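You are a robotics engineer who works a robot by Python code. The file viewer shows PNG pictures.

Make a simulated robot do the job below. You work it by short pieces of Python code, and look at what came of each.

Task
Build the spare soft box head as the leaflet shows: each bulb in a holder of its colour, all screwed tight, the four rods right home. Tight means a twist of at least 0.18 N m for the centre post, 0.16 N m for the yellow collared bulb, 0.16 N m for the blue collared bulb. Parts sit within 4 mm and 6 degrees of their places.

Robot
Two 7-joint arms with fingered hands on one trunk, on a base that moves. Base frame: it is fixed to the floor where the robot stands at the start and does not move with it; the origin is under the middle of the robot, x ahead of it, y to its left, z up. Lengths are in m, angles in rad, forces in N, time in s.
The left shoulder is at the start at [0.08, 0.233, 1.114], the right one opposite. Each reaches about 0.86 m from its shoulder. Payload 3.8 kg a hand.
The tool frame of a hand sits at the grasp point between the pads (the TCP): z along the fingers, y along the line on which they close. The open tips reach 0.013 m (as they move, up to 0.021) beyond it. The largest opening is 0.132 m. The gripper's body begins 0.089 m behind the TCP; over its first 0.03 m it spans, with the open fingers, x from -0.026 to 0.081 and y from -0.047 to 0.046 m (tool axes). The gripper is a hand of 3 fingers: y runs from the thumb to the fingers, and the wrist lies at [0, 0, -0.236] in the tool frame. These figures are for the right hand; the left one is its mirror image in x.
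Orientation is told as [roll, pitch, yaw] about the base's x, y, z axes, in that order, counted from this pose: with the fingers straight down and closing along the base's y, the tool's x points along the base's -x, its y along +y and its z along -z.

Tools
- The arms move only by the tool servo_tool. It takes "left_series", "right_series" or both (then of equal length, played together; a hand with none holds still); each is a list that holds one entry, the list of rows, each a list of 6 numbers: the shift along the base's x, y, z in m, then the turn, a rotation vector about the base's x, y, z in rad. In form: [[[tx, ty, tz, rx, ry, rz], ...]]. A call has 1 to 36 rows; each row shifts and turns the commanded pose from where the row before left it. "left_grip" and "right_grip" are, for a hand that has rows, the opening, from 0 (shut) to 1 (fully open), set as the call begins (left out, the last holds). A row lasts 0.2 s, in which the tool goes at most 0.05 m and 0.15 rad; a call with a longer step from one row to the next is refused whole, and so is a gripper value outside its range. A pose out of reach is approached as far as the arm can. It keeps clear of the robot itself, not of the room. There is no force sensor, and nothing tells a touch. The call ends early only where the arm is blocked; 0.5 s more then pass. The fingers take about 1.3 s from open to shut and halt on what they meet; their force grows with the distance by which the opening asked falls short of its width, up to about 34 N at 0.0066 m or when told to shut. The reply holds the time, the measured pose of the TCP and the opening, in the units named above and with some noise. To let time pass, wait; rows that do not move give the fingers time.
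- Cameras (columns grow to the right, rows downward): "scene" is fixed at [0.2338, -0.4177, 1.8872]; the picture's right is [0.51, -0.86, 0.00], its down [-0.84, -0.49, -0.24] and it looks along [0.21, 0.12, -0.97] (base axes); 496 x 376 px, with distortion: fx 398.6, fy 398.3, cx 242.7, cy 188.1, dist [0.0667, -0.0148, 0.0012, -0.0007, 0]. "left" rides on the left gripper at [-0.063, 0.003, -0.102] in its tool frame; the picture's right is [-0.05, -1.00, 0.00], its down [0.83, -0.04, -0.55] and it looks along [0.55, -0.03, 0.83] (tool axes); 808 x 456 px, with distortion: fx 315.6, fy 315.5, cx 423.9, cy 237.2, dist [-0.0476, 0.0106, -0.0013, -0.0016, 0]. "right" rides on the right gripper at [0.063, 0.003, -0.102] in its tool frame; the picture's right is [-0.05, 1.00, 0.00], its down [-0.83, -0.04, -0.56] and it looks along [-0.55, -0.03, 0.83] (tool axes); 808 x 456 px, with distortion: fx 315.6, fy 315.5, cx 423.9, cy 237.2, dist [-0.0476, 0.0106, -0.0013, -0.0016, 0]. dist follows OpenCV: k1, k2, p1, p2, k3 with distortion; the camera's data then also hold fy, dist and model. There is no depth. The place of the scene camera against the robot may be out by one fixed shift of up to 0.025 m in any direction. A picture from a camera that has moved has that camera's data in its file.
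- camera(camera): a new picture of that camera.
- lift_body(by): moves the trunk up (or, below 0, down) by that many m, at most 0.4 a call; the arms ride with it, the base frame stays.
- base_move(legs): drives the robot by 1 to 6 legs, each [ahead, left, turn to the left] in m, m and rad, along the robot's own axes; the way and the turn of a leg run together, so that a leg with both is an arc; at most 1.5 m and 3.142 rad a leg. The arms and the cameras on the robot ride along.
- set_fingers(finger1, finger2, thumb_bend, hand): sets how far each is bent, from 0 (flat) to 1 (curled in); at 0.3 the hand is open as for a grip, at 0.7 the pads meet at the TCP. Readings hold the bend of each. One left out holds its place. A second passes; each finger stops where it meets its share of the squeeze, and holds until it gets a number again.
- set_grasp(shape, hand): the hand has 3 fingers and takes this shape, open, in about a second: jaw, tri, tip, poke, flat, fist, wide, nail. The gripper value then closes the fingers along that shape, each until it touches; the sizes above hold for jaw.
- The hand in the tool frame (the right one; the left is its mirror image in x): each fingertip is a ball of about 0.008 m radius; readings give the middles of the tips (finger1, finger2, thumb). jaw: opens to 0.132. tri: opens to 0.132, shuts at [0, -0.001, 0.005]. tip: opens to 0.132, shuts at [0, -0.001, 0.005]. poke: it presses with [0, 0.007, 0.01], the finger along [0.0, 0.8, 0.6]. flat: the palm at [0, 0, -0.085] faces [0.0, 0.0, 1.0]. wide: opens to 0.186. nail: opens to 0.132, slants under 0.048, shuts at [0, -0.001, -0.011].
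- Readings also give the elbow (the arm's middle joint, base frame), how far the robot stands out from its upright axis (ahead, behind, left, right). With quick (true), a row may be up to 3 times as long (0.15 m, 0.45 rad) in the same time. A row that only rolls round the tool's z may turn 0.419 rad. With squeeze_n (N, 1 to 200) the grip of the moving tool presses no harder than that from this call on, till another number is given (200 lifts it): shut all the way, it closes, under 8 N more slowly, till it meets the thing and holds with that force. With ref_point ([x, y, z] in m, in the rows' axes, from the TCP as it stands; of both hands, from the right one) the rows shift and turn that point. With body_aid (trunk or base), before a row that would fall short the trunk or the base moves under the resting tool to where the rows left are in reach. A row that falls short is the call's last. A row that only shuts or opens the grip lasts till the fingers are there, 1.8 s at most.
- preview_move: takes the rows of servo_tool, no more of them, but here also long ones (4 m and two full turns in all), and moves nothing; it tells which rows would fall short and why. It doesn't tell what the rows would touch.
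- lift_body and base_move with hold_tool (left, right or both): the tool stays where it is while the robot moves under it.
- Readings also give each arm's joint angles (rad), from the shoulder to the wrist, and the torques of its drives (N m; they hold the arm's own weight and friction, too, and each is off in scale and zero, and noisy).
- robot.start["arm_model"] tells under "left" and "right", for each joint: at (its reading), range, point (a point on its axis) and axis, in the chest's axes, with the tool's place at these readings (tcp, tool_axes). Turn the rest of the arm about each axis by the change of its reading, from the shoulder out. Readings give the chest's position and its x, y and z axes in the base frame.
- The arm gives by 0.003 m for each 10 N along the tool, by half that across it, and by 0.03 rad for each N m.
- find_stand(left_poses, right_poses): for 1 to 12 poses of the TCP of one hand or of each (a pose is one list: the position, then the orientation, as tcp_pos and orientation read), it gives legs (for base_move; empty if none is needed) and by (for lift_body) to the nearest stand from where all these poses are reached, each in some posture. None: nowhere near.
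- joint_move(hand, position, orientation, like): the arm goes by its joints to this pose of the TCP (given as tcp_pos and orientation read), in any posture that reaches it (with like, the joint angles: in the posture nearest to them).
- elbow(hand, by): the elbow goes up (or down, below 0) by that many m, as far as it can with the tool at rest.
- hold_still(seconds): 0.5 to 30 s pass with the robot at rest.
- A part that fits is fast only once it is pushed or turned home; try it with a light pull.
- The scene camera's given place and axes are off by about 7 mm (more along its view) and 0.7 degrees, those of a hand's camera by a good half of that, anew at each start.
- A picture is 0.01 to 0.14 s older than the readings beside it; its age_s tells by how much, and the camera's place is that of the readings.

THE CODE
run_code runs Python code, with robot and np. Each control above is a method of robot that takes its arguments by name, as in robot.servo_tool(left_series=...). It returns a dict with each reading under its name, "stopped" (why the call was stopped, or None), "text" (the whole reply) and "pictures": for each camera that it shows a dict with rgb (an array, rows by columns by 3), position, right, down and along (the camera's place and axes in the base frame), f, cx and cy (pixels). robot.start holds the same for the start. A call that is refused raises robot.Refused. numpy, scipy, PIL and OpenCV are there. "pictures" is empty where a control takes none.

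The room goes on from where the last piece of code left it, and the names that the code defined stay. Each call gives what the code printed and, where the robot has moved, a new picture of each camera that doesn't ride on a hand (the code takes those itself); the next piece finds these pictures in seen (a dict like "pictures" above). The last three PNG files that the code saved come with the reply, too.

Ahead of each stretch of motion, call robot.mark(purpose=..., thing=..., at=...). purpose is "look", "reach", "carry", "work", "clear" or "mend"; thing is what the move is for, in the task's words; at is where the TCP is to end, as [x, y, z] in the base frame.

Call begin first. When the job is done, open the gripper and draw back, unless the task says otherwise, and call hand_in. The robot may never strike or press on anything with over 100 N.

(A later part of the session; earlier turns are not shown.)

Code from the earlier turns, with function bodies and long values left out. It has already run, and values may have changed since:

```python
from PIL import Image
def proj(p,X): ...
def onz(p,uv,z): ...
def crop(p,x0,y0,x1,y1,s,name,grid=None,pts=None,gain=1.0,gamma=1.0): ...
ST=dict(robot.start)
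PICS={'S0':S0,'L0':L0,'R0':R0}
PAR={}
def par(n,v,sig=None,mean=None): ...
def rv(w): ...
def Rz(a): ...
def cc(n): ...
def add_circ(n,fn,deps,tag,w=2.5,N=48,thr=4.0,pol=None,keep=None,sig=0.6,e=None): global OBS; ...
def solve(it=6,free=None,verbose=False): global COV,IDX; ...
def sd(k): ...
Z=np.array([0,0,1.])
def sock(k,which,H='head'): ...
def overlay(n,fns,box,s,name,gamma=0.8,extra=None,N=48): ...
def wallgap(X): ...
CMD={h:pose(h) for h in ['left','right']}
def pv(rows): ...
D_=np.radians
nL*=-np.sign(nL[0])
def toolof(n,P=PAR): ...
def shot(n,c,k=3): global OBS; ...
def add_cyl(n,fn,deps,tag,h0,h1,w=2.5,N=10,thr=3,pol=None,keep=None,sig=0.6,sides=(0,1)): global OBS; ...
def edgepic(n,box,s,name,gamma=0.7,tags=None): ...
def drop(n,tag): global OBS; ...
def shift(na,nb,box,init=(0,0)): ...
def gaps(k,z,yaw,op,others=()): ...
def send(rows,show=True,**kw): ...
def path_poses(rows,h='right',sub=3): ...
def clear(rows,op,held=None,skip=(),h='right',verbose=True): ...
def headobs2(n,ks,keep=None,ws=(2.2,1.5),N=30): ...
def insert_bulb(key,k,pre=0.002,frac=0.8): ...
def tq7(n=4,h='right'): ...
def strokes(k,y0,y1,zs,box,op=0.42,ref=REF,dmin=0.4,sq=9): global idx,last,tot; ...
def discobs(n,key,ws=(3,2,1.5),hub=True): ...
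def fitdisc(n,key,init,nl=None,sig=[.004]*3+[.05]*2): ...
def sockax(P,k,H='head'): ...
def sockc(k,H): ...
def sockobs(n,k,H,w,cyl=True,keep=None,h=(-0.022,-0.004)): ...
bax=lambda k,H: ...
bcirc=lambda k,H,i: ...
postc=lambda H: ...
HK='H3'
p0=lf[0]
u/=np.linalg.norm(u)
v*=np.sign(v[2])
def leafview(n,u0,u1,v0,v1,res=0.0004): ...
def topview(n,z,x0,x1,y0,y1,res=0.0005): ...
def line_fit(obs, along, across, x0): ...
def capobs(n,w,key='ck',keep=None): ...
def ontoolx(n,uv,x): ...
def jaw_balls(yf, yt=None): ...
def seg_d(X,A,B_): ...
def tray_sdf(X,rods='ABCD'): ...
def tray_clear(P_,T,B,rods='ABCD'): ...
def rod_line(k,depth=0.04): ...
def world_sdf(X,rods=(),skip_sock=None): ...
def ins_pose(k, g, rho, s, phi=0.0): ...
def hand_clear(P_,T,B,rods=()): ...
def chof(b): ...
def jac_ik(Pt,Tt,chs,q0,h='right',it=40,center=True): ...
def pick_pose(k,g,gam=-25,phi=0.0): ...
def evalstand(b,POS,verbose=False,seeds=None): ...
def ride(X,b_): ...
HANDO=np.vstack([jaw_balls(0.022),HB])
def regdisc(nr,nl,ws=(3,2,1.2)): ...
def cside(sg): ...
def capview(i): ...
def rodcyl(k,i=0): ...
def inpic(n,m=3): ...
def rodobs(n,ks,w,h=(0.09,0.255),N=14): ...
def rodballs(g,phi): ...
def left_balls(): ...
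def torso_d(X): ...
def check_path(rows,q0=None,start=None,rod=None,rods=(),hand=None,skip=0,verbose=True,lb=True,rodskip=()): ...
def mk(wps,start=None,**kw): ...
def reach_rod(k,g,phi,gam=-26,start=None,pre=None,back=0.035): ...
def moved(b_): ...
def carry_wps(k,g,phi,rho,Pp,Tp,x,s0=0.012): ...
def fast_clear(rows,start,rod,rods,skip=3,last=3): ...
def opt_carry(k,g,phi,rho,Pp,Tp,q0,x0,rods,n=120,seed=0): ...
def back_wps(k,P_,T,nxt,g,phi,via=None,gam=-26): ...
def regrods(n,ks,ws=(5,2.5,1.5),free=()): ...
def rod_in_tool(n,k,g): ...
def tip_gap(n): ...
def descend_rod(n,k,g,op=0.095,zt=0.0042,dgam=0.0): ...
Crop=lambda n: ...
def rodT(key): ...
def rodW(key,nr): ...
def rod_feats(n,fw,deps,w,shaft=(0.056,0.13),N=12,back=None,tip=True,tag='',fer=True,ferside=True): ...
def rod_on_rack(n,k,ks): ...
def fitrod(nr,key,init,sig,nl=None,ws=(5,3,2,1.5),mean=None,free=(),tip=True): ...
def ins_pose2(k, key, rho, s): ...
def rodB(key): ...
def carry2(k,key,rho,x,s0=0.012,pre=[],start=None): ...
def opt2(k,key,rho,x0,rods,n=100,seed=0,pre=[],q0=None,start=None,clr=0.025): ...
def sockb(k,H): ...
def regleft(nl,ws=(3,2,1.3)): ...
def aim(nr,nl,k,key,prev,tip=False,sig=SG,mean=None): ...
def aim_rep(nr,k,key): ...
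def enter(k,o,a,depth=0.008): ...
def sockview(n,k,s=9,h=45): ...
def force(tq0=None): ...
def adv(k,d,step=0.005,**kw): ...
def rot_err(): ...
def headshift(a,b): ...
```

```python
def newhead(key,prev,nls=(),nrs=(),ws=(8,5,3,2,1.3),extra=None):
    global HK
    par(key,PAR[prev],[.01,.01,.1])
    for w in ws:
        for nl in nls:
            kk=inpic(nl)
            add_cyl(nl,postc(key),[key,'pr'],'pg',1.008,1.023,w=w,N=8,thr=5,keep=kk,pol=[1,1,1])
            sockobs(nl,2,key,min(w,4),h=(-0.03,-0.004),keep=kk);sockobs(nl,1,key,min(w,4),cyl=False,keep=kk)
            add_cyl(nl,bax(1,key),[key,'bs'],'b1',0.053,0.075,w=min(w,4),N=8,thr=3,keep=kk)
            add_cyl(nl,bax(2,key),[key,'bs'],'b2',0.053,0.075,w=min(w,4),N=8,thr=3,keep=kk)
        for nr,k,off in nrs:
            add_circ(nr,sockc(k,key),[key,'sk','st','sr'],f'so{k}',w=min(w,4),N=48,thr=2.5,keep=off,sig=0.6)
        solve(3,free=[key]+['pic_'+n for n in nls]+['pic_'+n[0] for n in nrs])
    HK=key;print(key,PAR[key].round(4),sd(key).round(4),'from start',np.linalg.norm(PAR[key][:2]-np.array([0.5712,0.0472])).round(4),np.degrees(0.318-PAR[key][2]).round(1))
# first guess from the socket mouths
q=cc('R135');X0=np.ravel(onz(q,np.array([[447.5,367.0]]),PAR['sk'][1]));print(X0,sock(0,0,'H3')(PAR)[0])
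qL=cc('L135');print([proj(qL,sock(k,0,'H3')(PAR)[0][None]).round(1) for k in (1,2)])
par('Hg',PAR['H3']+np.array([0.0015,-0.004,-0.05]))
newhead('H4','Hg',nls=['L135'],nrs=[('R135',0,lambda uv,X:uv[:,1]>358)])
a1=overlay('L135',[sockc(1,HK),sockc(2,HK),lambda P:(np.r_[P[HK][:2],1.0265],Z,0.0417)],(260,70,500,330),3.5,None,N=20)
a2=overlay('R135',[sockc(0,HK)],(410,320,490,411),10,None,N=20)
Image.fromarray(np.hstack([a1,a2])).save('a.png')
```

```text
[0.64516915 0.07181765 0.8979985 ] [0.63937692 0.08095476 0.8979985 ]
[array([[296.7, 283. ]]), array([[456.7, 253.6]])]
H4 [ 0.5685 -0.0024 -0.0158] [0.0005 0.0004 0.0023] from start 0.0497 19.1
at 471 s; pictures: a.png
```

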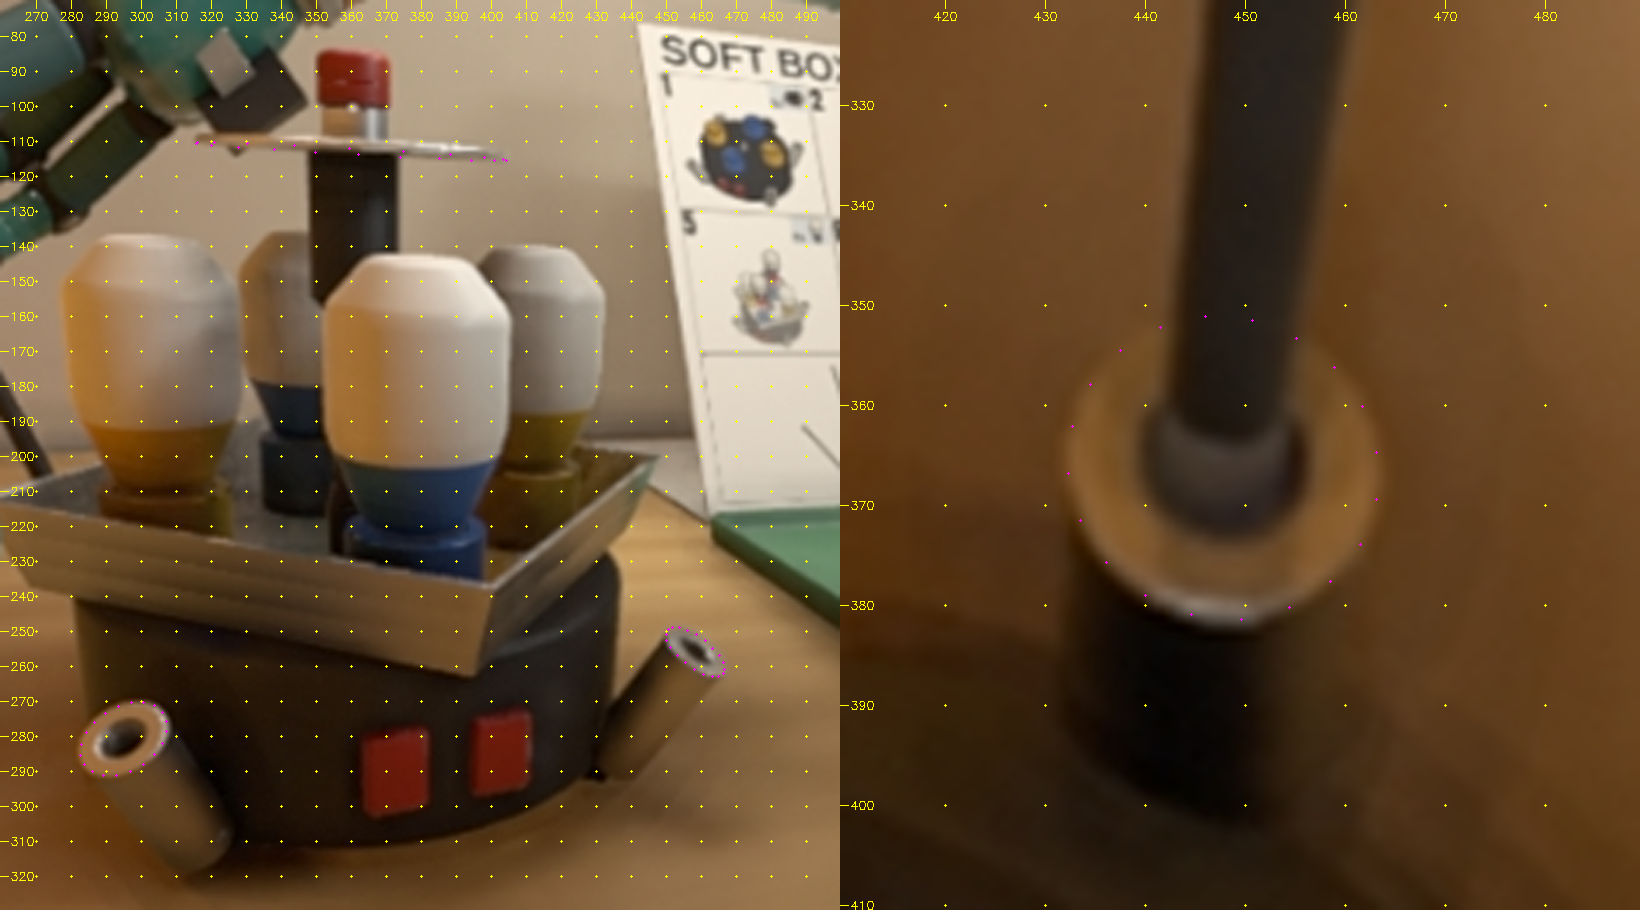

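```python
def sockF(k,P=PAR,H=None):
    H=H or HK;a=sockax(P,k,H);e2=np.cross(Z,a);e2/=np.linalg.norm(e2);return sock(k,0,H)(P)[0],np.c_[a,np.cross(e2,a),e2]
def rodS(key,k,H=None):
    H=H or HK
    def f(P):
        M,Fm=sockF(k,P,H);d,o1,o2,t1,t2=P[key];a=Fm@np.array([1,t1,t2]);a/=np.linalg.norm(a);return M+Fm@np.array([0,o1,o2])-a*d,a
    return f
def fit_in_socket(key,k,nr,nl,d0=0.0385,ws=(5,3,2,1.4),lrange=((0.06,0.12),(0.2,0.285)),rrange=((0.055,0.12),(0.18,0.21))):
    par(key,[d0,0,0,0,0],[.01,.0004,.0004,.03,.03]);fw=rodS(key,k)
    for w in ws:
        if nr: rod_feats(nr,fw,[key,HK,'sk','st'],w,shaft=rrange[0],back=rrange[1],N=10,tag='k%d'%k,tip=False,ferside=False)
        if nl: rod_feats(nl,fw,[key,HK,'sk','st'],w,shaft=lrange[0],back=lrange[1],N=10,tag='k%d'%k,tip=False,ferside=False,fer=False)
        solve(4,free=[key,HK]+['pic_'+n for n in (nr,nl) if n])
    print(key,'depth,off,tilt(out,tan)',(PAR[key]*1000).round(1),'sd',(sd(key)*1000).round(1),HK,PAR[HK].round(4))
fit_in_socket('s135',0,'R135','L135')
o,a=rodS('s135',0)(PAR);t,T=toolof('R135');ot=T.T@(o-t);at=T.T@a;s=-ot[0]/at[0];print('in tool',((ot+at*s)*1000).round(1),at.round(3),'g',s)
print('hand clear',hand_clear(t,T,HANDO),'end gap to wall',wallgap(o+a*0.322)-0.006)
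Image.fromarray(np.hstack([edgepic('R135',(400,100,530,400),3,None,0.55,'k'),edgepic('L135',(150,0,330,225),4,None,0.6,'k')])).save('a.png')
```

```text
s135 depth,off,tilt(out,tan) [38.9  0.2  0.5  5.2 -3. ] sd [0.8 0.3 0.1 1.9 1.5] H4 [ 0.5685 -0.0025 -0.0134]
in tool [ 0.  12.2 -4.6] [ 0.981  0.053 -0.185] g 0.15600169934182792
hand clear (np.float64(0.022983482950190842), 'disc') end gap to wall 0.07097098529002152
at 471 s; pictures: a.png
```

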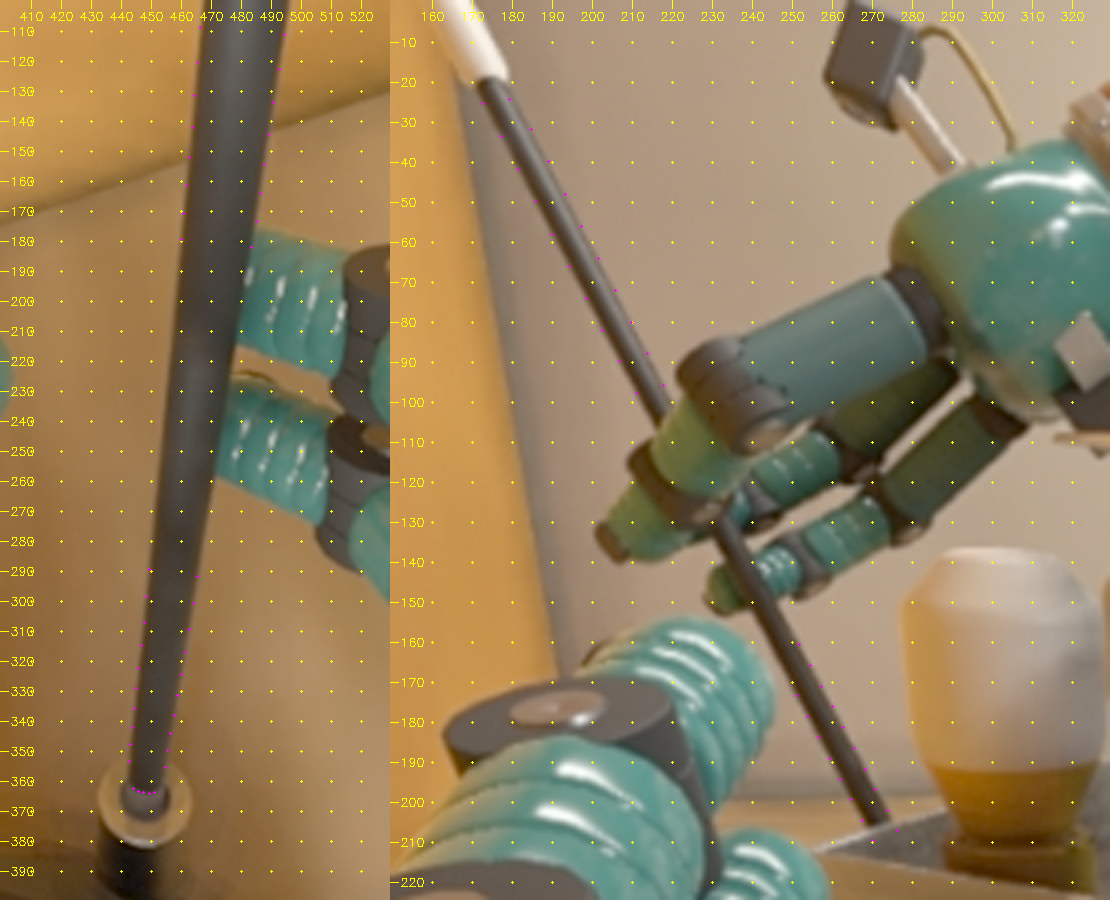

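```python
def grip_pose_on(key,k,g,rho,phi=2.0,z0=0.0040):
    o,a=rodS(key,k)(PAR);T=ins_pose(k,0.1,rho,0,phi)[1];ar=T@np.array([np.cos(D_(phi)),0,-np.sin(D_(phi))]);T=rv(np.cross(ar,a))@T
    return o+a*g-T@np.array([0,0,z0]),T
Pg,Tg=grip_pose_on('s135',0,0.178,30);t,T=toolof('R135');Pg=Pg+(CMD['right'][0]-t);Tg=Tg@T.T@CMD['right'][1]
P_,T=CMD['right']
rows=mk([(P_+T[:,1]*0.009+T[:,0]*0.005,None,0.008),(Pg,Tg,0.01)],blend=0.005,w=0.06);a_=check_path(rows,hand=HANDO)
o,a=rodS('s135',0)(PAR);Bj=jaw_balls(0.0195);print([round(float((seg_d(p+Bj[:,:3]@T_.T,o,o+a*0.32)-Bj[:,3]-0.0038).min()*1000),1) for p,T_ in path_poses(rows,sub=1)])
if pv({'right':rows}) and min(v_[0] for v_ in a_['res'].values())>0.012:
    r=send({'right':rows});shot('R136','right');shot('L136','left');idx=137
    newhead('H4','H4',nls=['L135','L136'],nrs=[('R135',0,lambda uv,X:uv[:,1]>358),('R136',0,lambda uv,X:uv[:,1]>proj(cc('R136'),sock(0,0,HK)(PAR)[0][None])[0,1]-8)],ws=(3,2,1.3))
    fit_in_socket('s136',0,'R136','L136',rrange=((0.055,0.14),(0.205,0.235)),lrange=((0.06,0.13),(0.22,0.285)))
    o,a=rodS('s136',0)(PAR);t,T=toolof('R136');ot=T.T@(o-t);at=T.T@a;s=-ot[0]/at[0];print('in tool',((ot+at*s)*1000).round(1),at.round(3),'g',s)
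    Image.fromarray(np.hstack([edgepic('R136',(370,100,500,430),3,None,0.55,('k','so')),np.pad(edgepic('L136',(150,0,380,240),4,None,0.6,'k'),((0,30),(0,0),(0,0)))])).save('a.png')
```

```text
n 5 qend [ 1.7   0.91 -0.94  1.18 -1.36  0.71 -1.71] margin [1.2  1.28 1.54 1.1  1.44 1.18 1.3 ] minJ4 1.13 step [0.03 0.02 0.03 0.03 0.02 0.05 0.03] err 0.0
    {'h-disc': (26, 0), 'h-bulb': (28, 0)}
[0.9, 5.4, 6.0, 6.5, 7.0]
preview 5 rows: every row is in reach
t472.3 right n=5 [0.6935 0.1169 1.0221] [-0.494, 1.019, -2.346] err mm [-0.3 -0.7  0.8] mrad [-2.  2. -4.] w 0.0238 elb [0.4901, -0.3346, 1.0823] 
   q [1.702, 0.916, -0.941, 1.189, -1.368, 0.709, -1.695] tq [18.32, 5.76, 7.83, 0.95, 0.21, -0.89, 0.02] chest [0.0173, -0.1538, 1.0984]
H4 [ 0.5681 -0.0023 -0.0139] [0.0003 0.0003 0.0011] from start 0.0496 19.0
s136 depth,off,tilt(out,tan) [38.8  1.  -0.3 12.  20. ] sd [0.6 0.2 0.2 1.7 1.4] H4 [ 0.5681 -0.0023 -0.0137]
in tool [ 0.  -1.4  8. ] [ 1.    -0.018 -0.018] g 0.17864268601758115
at 472 s; pictures: scene, a.png
```

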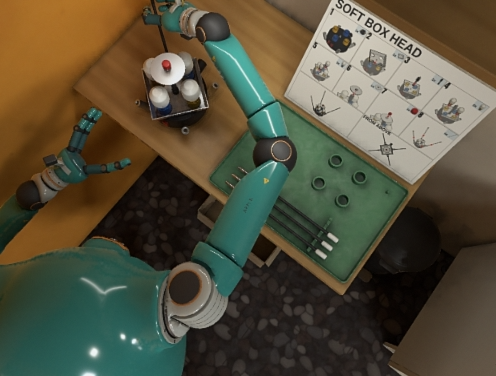

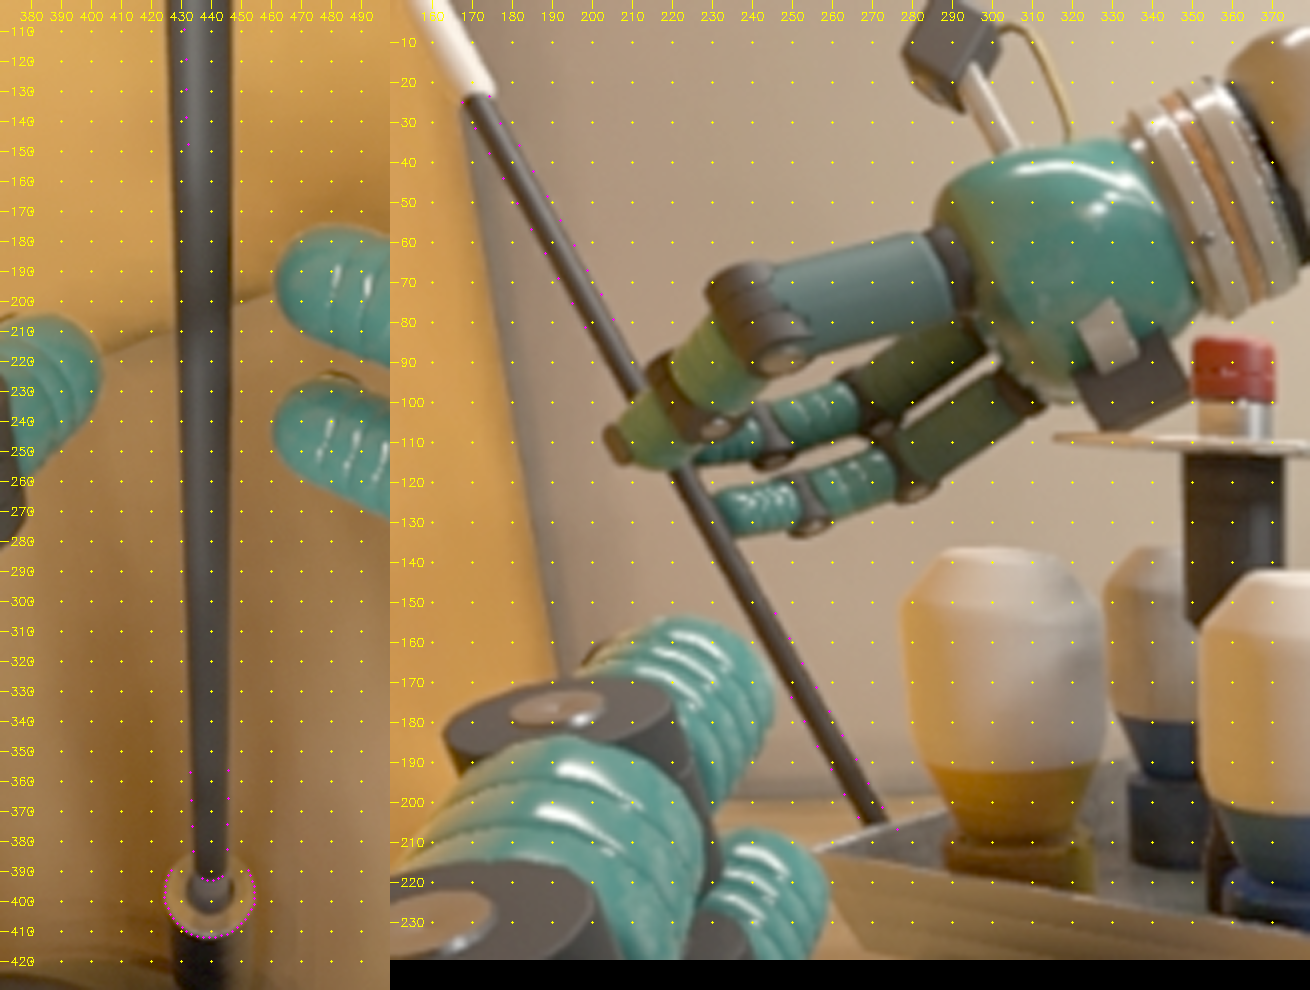

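```python
def rod_feats_dark(n,fw,deps,w,ranges,tag,N=10):
    kk=inpic(n);cyl=lambda P:(*fw(P),P['rr'][0])
    for i,(h0,h1) in enumerate(ranges): add_cyl(n,cyl,deps+['rr'],tag+'rs%d'%i,h0,h1,w=w,N=N,thr=2,keep=kk,pol=[1,0.8,0.4])
def fit_in_socket(key,k,nr,nl,d0=0.0385,ws=(8,5,3,2,1.4),lrange=((0.06,0.12),(0.2,0.285)),rrange=((0.055,0.12),(0.18,0.21)),init=None,fer=True):
    par(key,[d0,0,0,0,0] if init is None else init,[.01,.0005,.0005,.04,.04],mean=[d0,0,0,0,0]);fw=rodS(key,k);tg='k%d'%k;deps=[key,HK,'sk','st']
    for n in (nr,nl): drop(n,tg)
    for w in ws:
        if nr:
            rod_feats_dark(nr,fw,deps,w,rrange,tg)
            if w<=3 and fer: rod_feats(nr,fw,deps,w,shaft=(0.052,0.06),N=2,tag=tg+'f',tip=False,ferside=False)
        if nl: rod_feats_dark(nl,fw,deps,min(w,4),lrange,tg)
        solve(4,free=[key,HK]+['pic_'+n for n in (nr,nl) if n])
    print(key,'depth,off,tilt(out,tan)',(PAR[key]*1000).round(1),'sd',(sd(key)*1000).round(1),HK,PAR[HK].round(4))
def in_tool(key,k,n):
    o,a=rodS(key,k)(PAR);t,T=toolof(n);ot=T.T@(o-t);at=T.T@a;s=-ot[0]/at[0];print('in tool',((ot+at*s)*1000).round(1),at.round(3),'g',round(s,4));return ot+at*s,at
fit_in_socket('s136',0,'R136','L136',rrange=((0.055,0.14),(0.15,0.235)),lrange=((0.06,0.13),(0.22,0.285)));in_tool('s136',0,'R136')
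Image.fromarray(np.hstack([edgepic('R136',(370,100,500,430),3,None,0.55,('k','so')),np.pad(edgepic('L136',(150,0,380,240),4,None,0.6,'k'),((0,30),(0,0),(0,0)))])).save('a.png')
L_=[]
for n in PICS:
    if PICS[n]['cam']=='scene': continue
    q=cc(n);X7=p0+0.12*u+0.05*v;z=(X7-q['position'])@q['along']
    if z<0.05: continue
    uv=proj(q,X7[None])[0];d=X7-q['position'];ang=np.arccos(z/np.linalg.norm(d))
    if 30<uv[0]<778 and 20<uv[1]<436 and ang<1.0: L_.append((round(np.linalg.norm(d)*np.cos(ang)**1.5/np.sqrt(abs(d@nL)/np.linalg.norm(d)),3),n))
L_.sort();print(L_[:6])
Image.fromarray(np.vstack([np.hstack([leafview(x[1],0.03,0.21,0.0,0.11,res=0.0003) for x in L_[i:i+2]]) for i in (0,2,4)])).save('b.png')
```

```text
s136 depth,off,tilt(out,tan) [39.   0.7  0.2 34.2 -3.8] sd [0.6 0.2 0.2 1.7 1.2] H4 [ 0.5681 -0.0023 -0.0137]
in tool [0.  2.4 9. ] [ 1.     0.014 -0.011] g 0.1787
[(np.float64(0.177), 'R30'), (np.float64(0.206), 'R3'), (np.float64(0.213), 'R29'), (np.float64(0.226), 'R48'), (np.float64(0.226), 'R96'), (np.float64(0.24), 'R7')]
at 472 s; pictures: a.png, b.png
```

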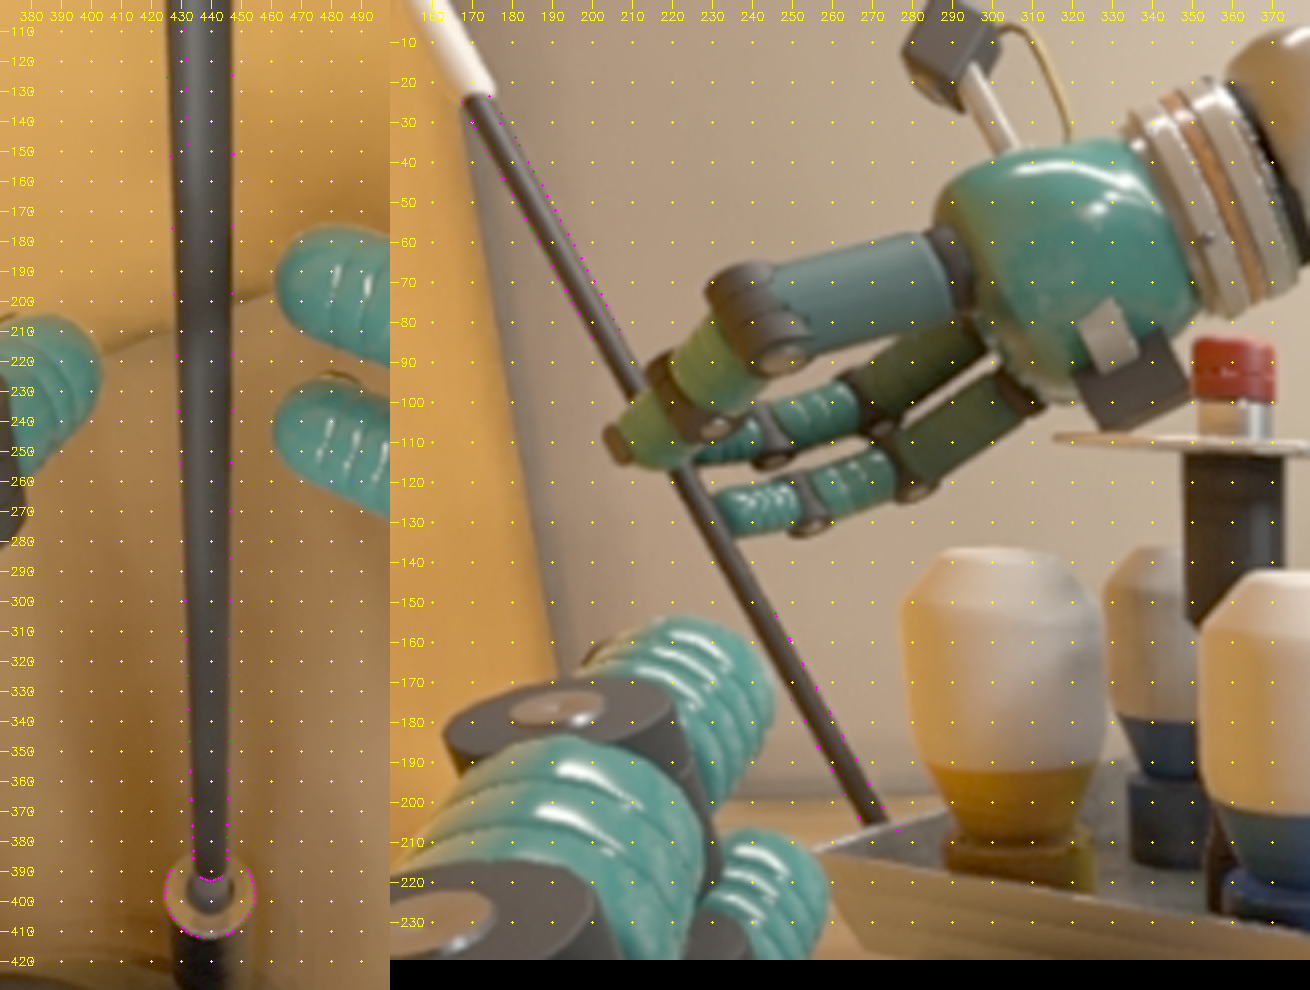

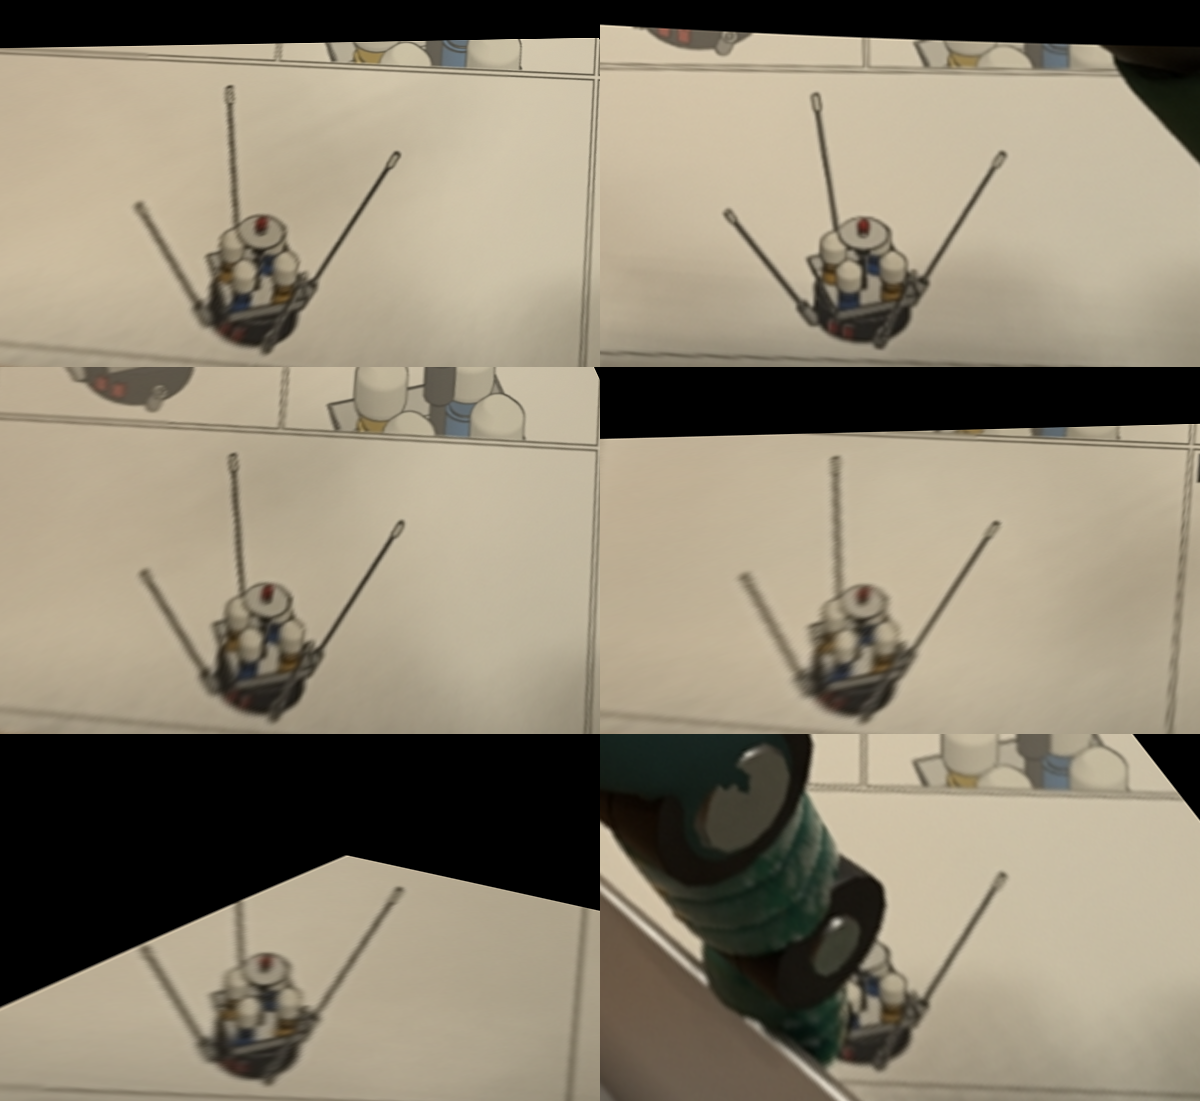

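```python
def regrip_move(key,k,n,z0=0.0040,dx=0.0):
    c,at=in_tool(key,k,n);t,T=toolof(n);d=T@np.array([dx,c[1],c[2]-z0]);return mk([(CMD['right'][0]+d,None,0.004)])
r=send({'right':regrip_move('s136',0,'R136')})
TQ0=np.array(ST['right_joint torques'])
r=send({'right':np.zeros((3,6))},right_grip=0,squeeze_n=12,show=False);print(ST['right_fingertips'],ST['right_joint torques'])
shot('R137','right');shot('L137','left')
f=adv(0,-0.004,0.002)
shot('R138','right');shot('L138','left');idx=139
print('white end',shift('L137','L138',(155,5,185,40)),'head',headshift('L137','L138'))
Image.fromarray(np.hstack([sockview('R137',0),sockview('R138',0)])).save('a.png')
Image.fromarray(np.hstack([Crop('R137'),Crop('R138')])).save('b.png')
```

```text
in tool [0.  2.4 9. ] [ 1.     0.014 -0.011] g 0.1787
t473.4 right n=3 [0.6976 0.1212 1.019 ] [-0.493, 1.019, -2.344] err mm [0.6 0.1 0.6] mrad [-3.  2. -3.] w 0.0238 elb [0.4886, -0.3299, 1.0815] 
   q [1.703, 0.895, -0.937, 1.155, -1.363, 0.712, -1.719] tq [19.07, 4.97, 7.8, 0.55, 0.43, -0.67, -0.07] chest [0.0172, -0.1537, 1.0984]
[[0.0114, 0.0107, 0.0054], [-0.0121, 0.0088, 0.0052], [-0.0005, -0.0094, 0.0035]] [18.97, 4.73, 7.65, 0.85, 0.37, -0.74, -0.03]
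t 476.1 adv -0.004 F axial -0.5 F tool yz [-0.3 -0.4] lag mm 0.3 lat [-0.1  0.8] w 0.0049 [[0.0114, 0.0107, 0.0054], [-0.0121, 0.0088, 0.0052], [-0.0005, -0.0094, 0.0035]] None
white end [-1.3  -2.62] head (array([-0.07, -0.07]), array([ 0., -0.]), array([-0.01, -0.02]))
at 476 s; pictures: scene, a.png, b.png
```

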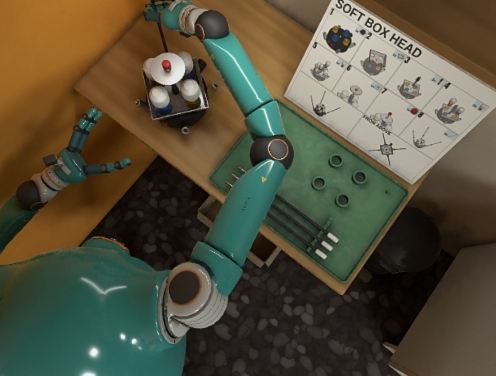

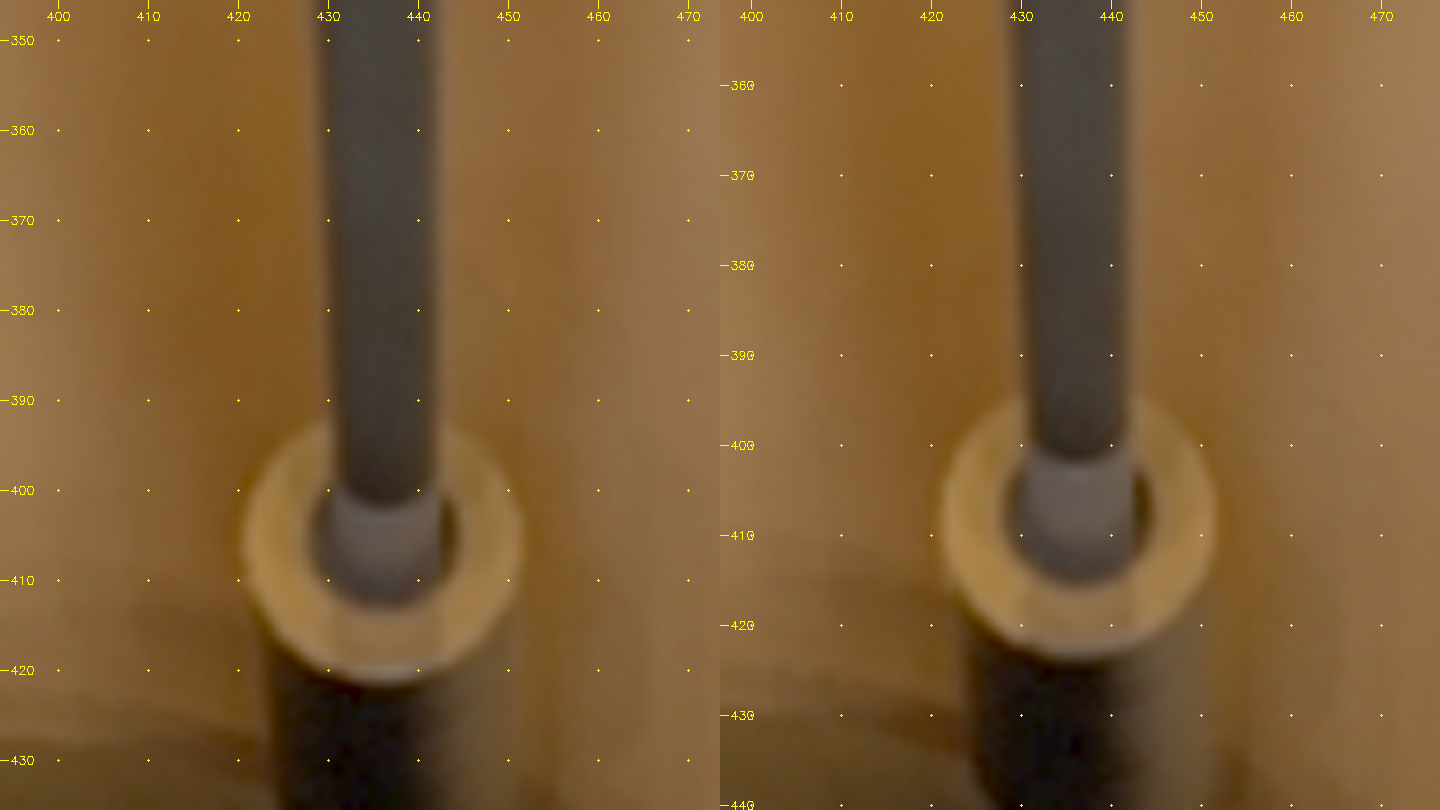

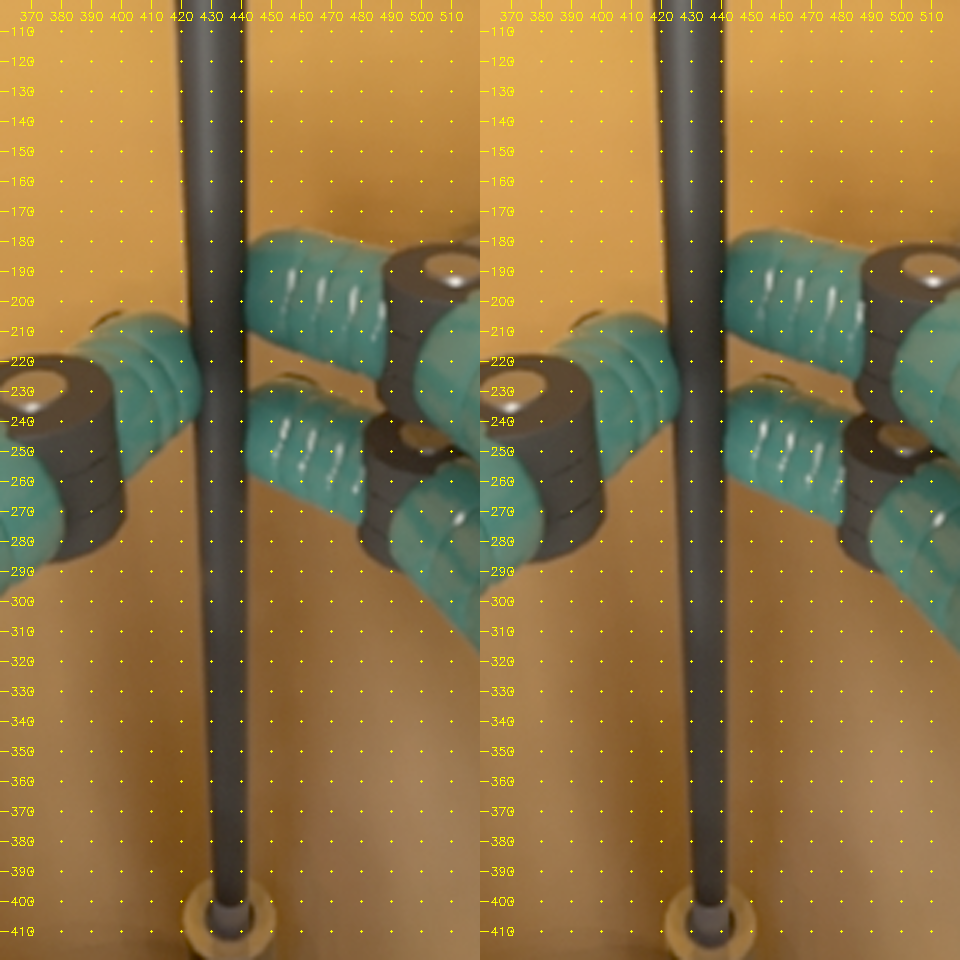

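View /workdir/runs/start0/leaf.png

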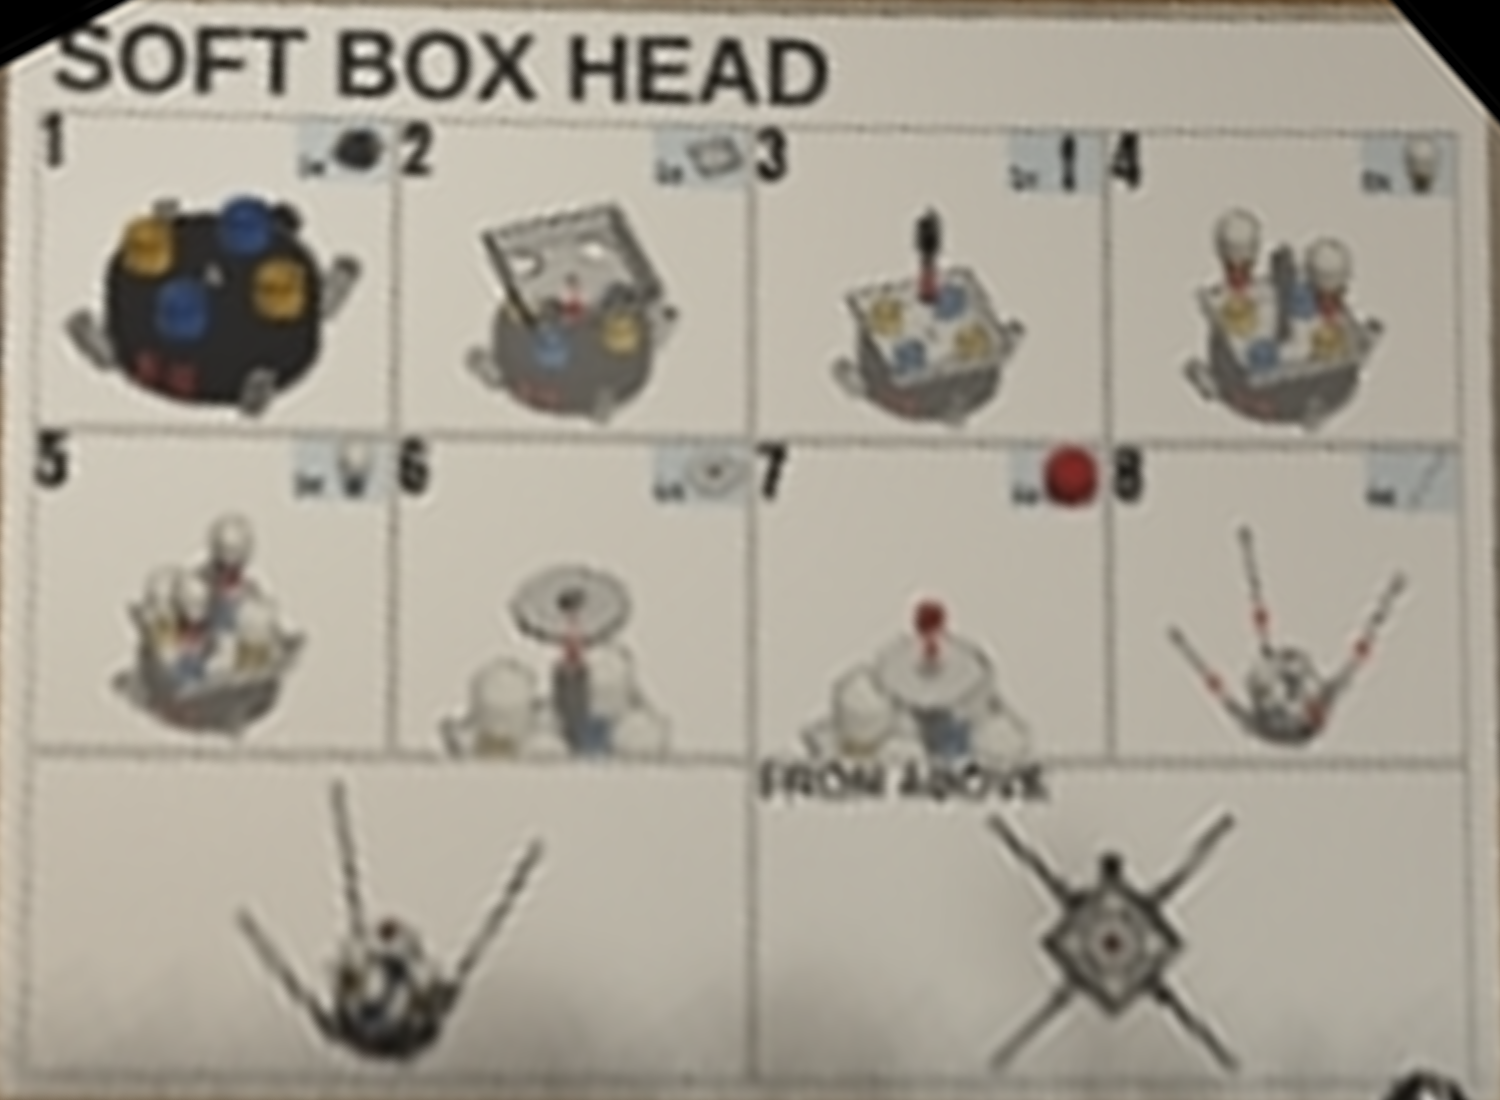

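View /workdir/runs/start0/leaf2.png

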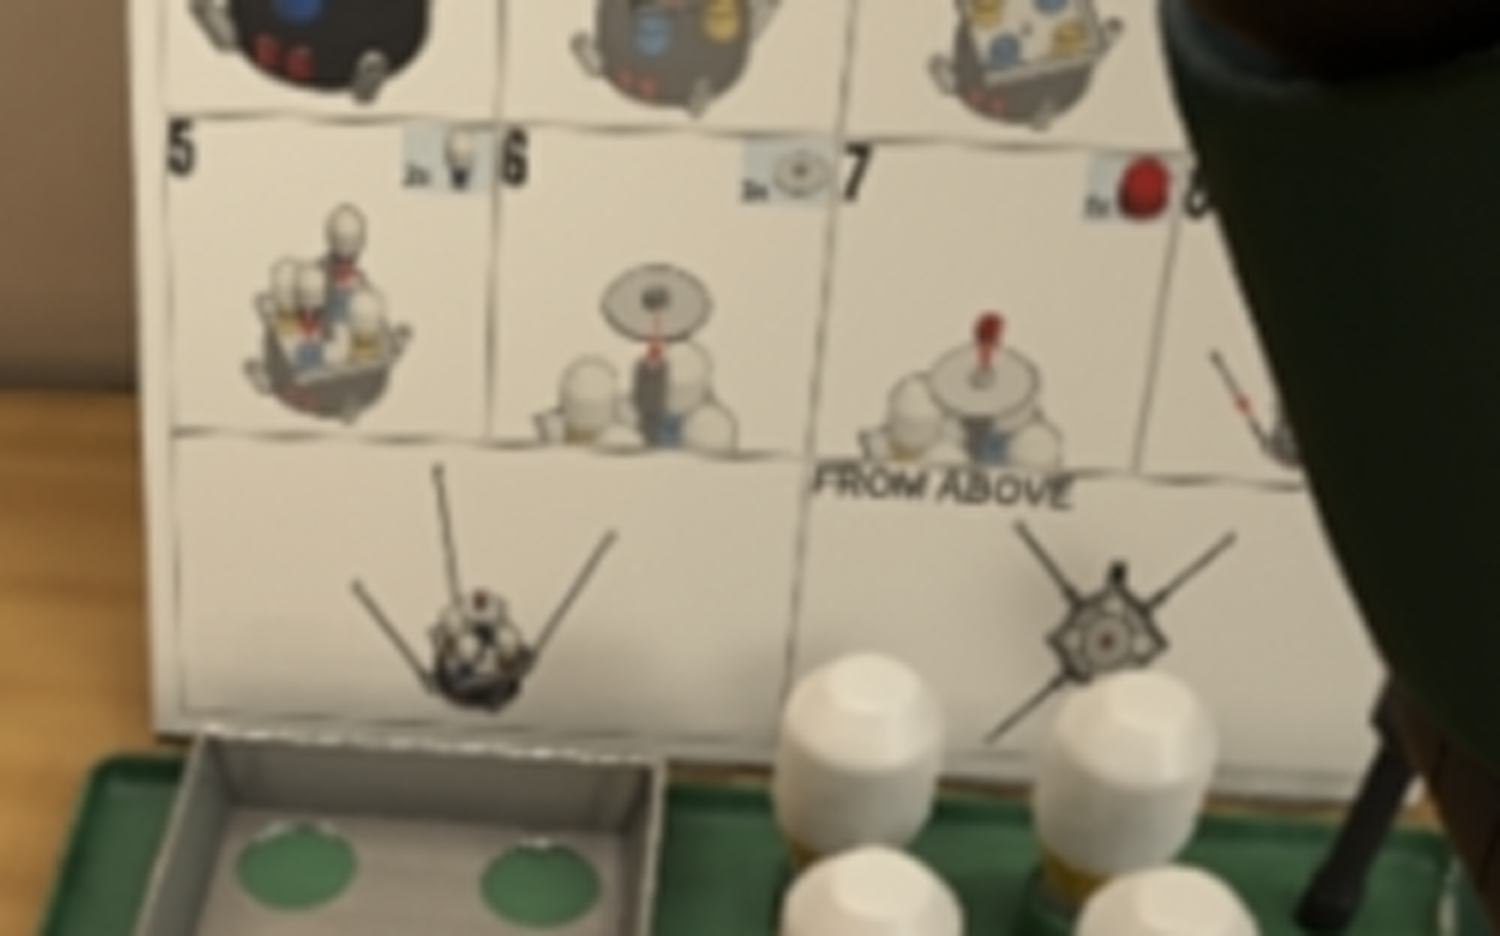

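```python
import inspect
from PIL import Image
shot('R139','right');shot('L139','left');shot('S139','scene')
Image.fromarray(PICS['R139']['rgb']).resize((1616,912),Image.BICUBIC).save('a.png')
Image.fromarray(PICS['L139']['rgb']).resize((1616,912),Image.BICUBIC).save('b.png')
Image.fromarray(PICS['S139']['rgb']).resize((1488,1128),Image.BICUBIC).save('c.png')
```

```text
at 476 s; pictures: a.png, b.png, c.png
```

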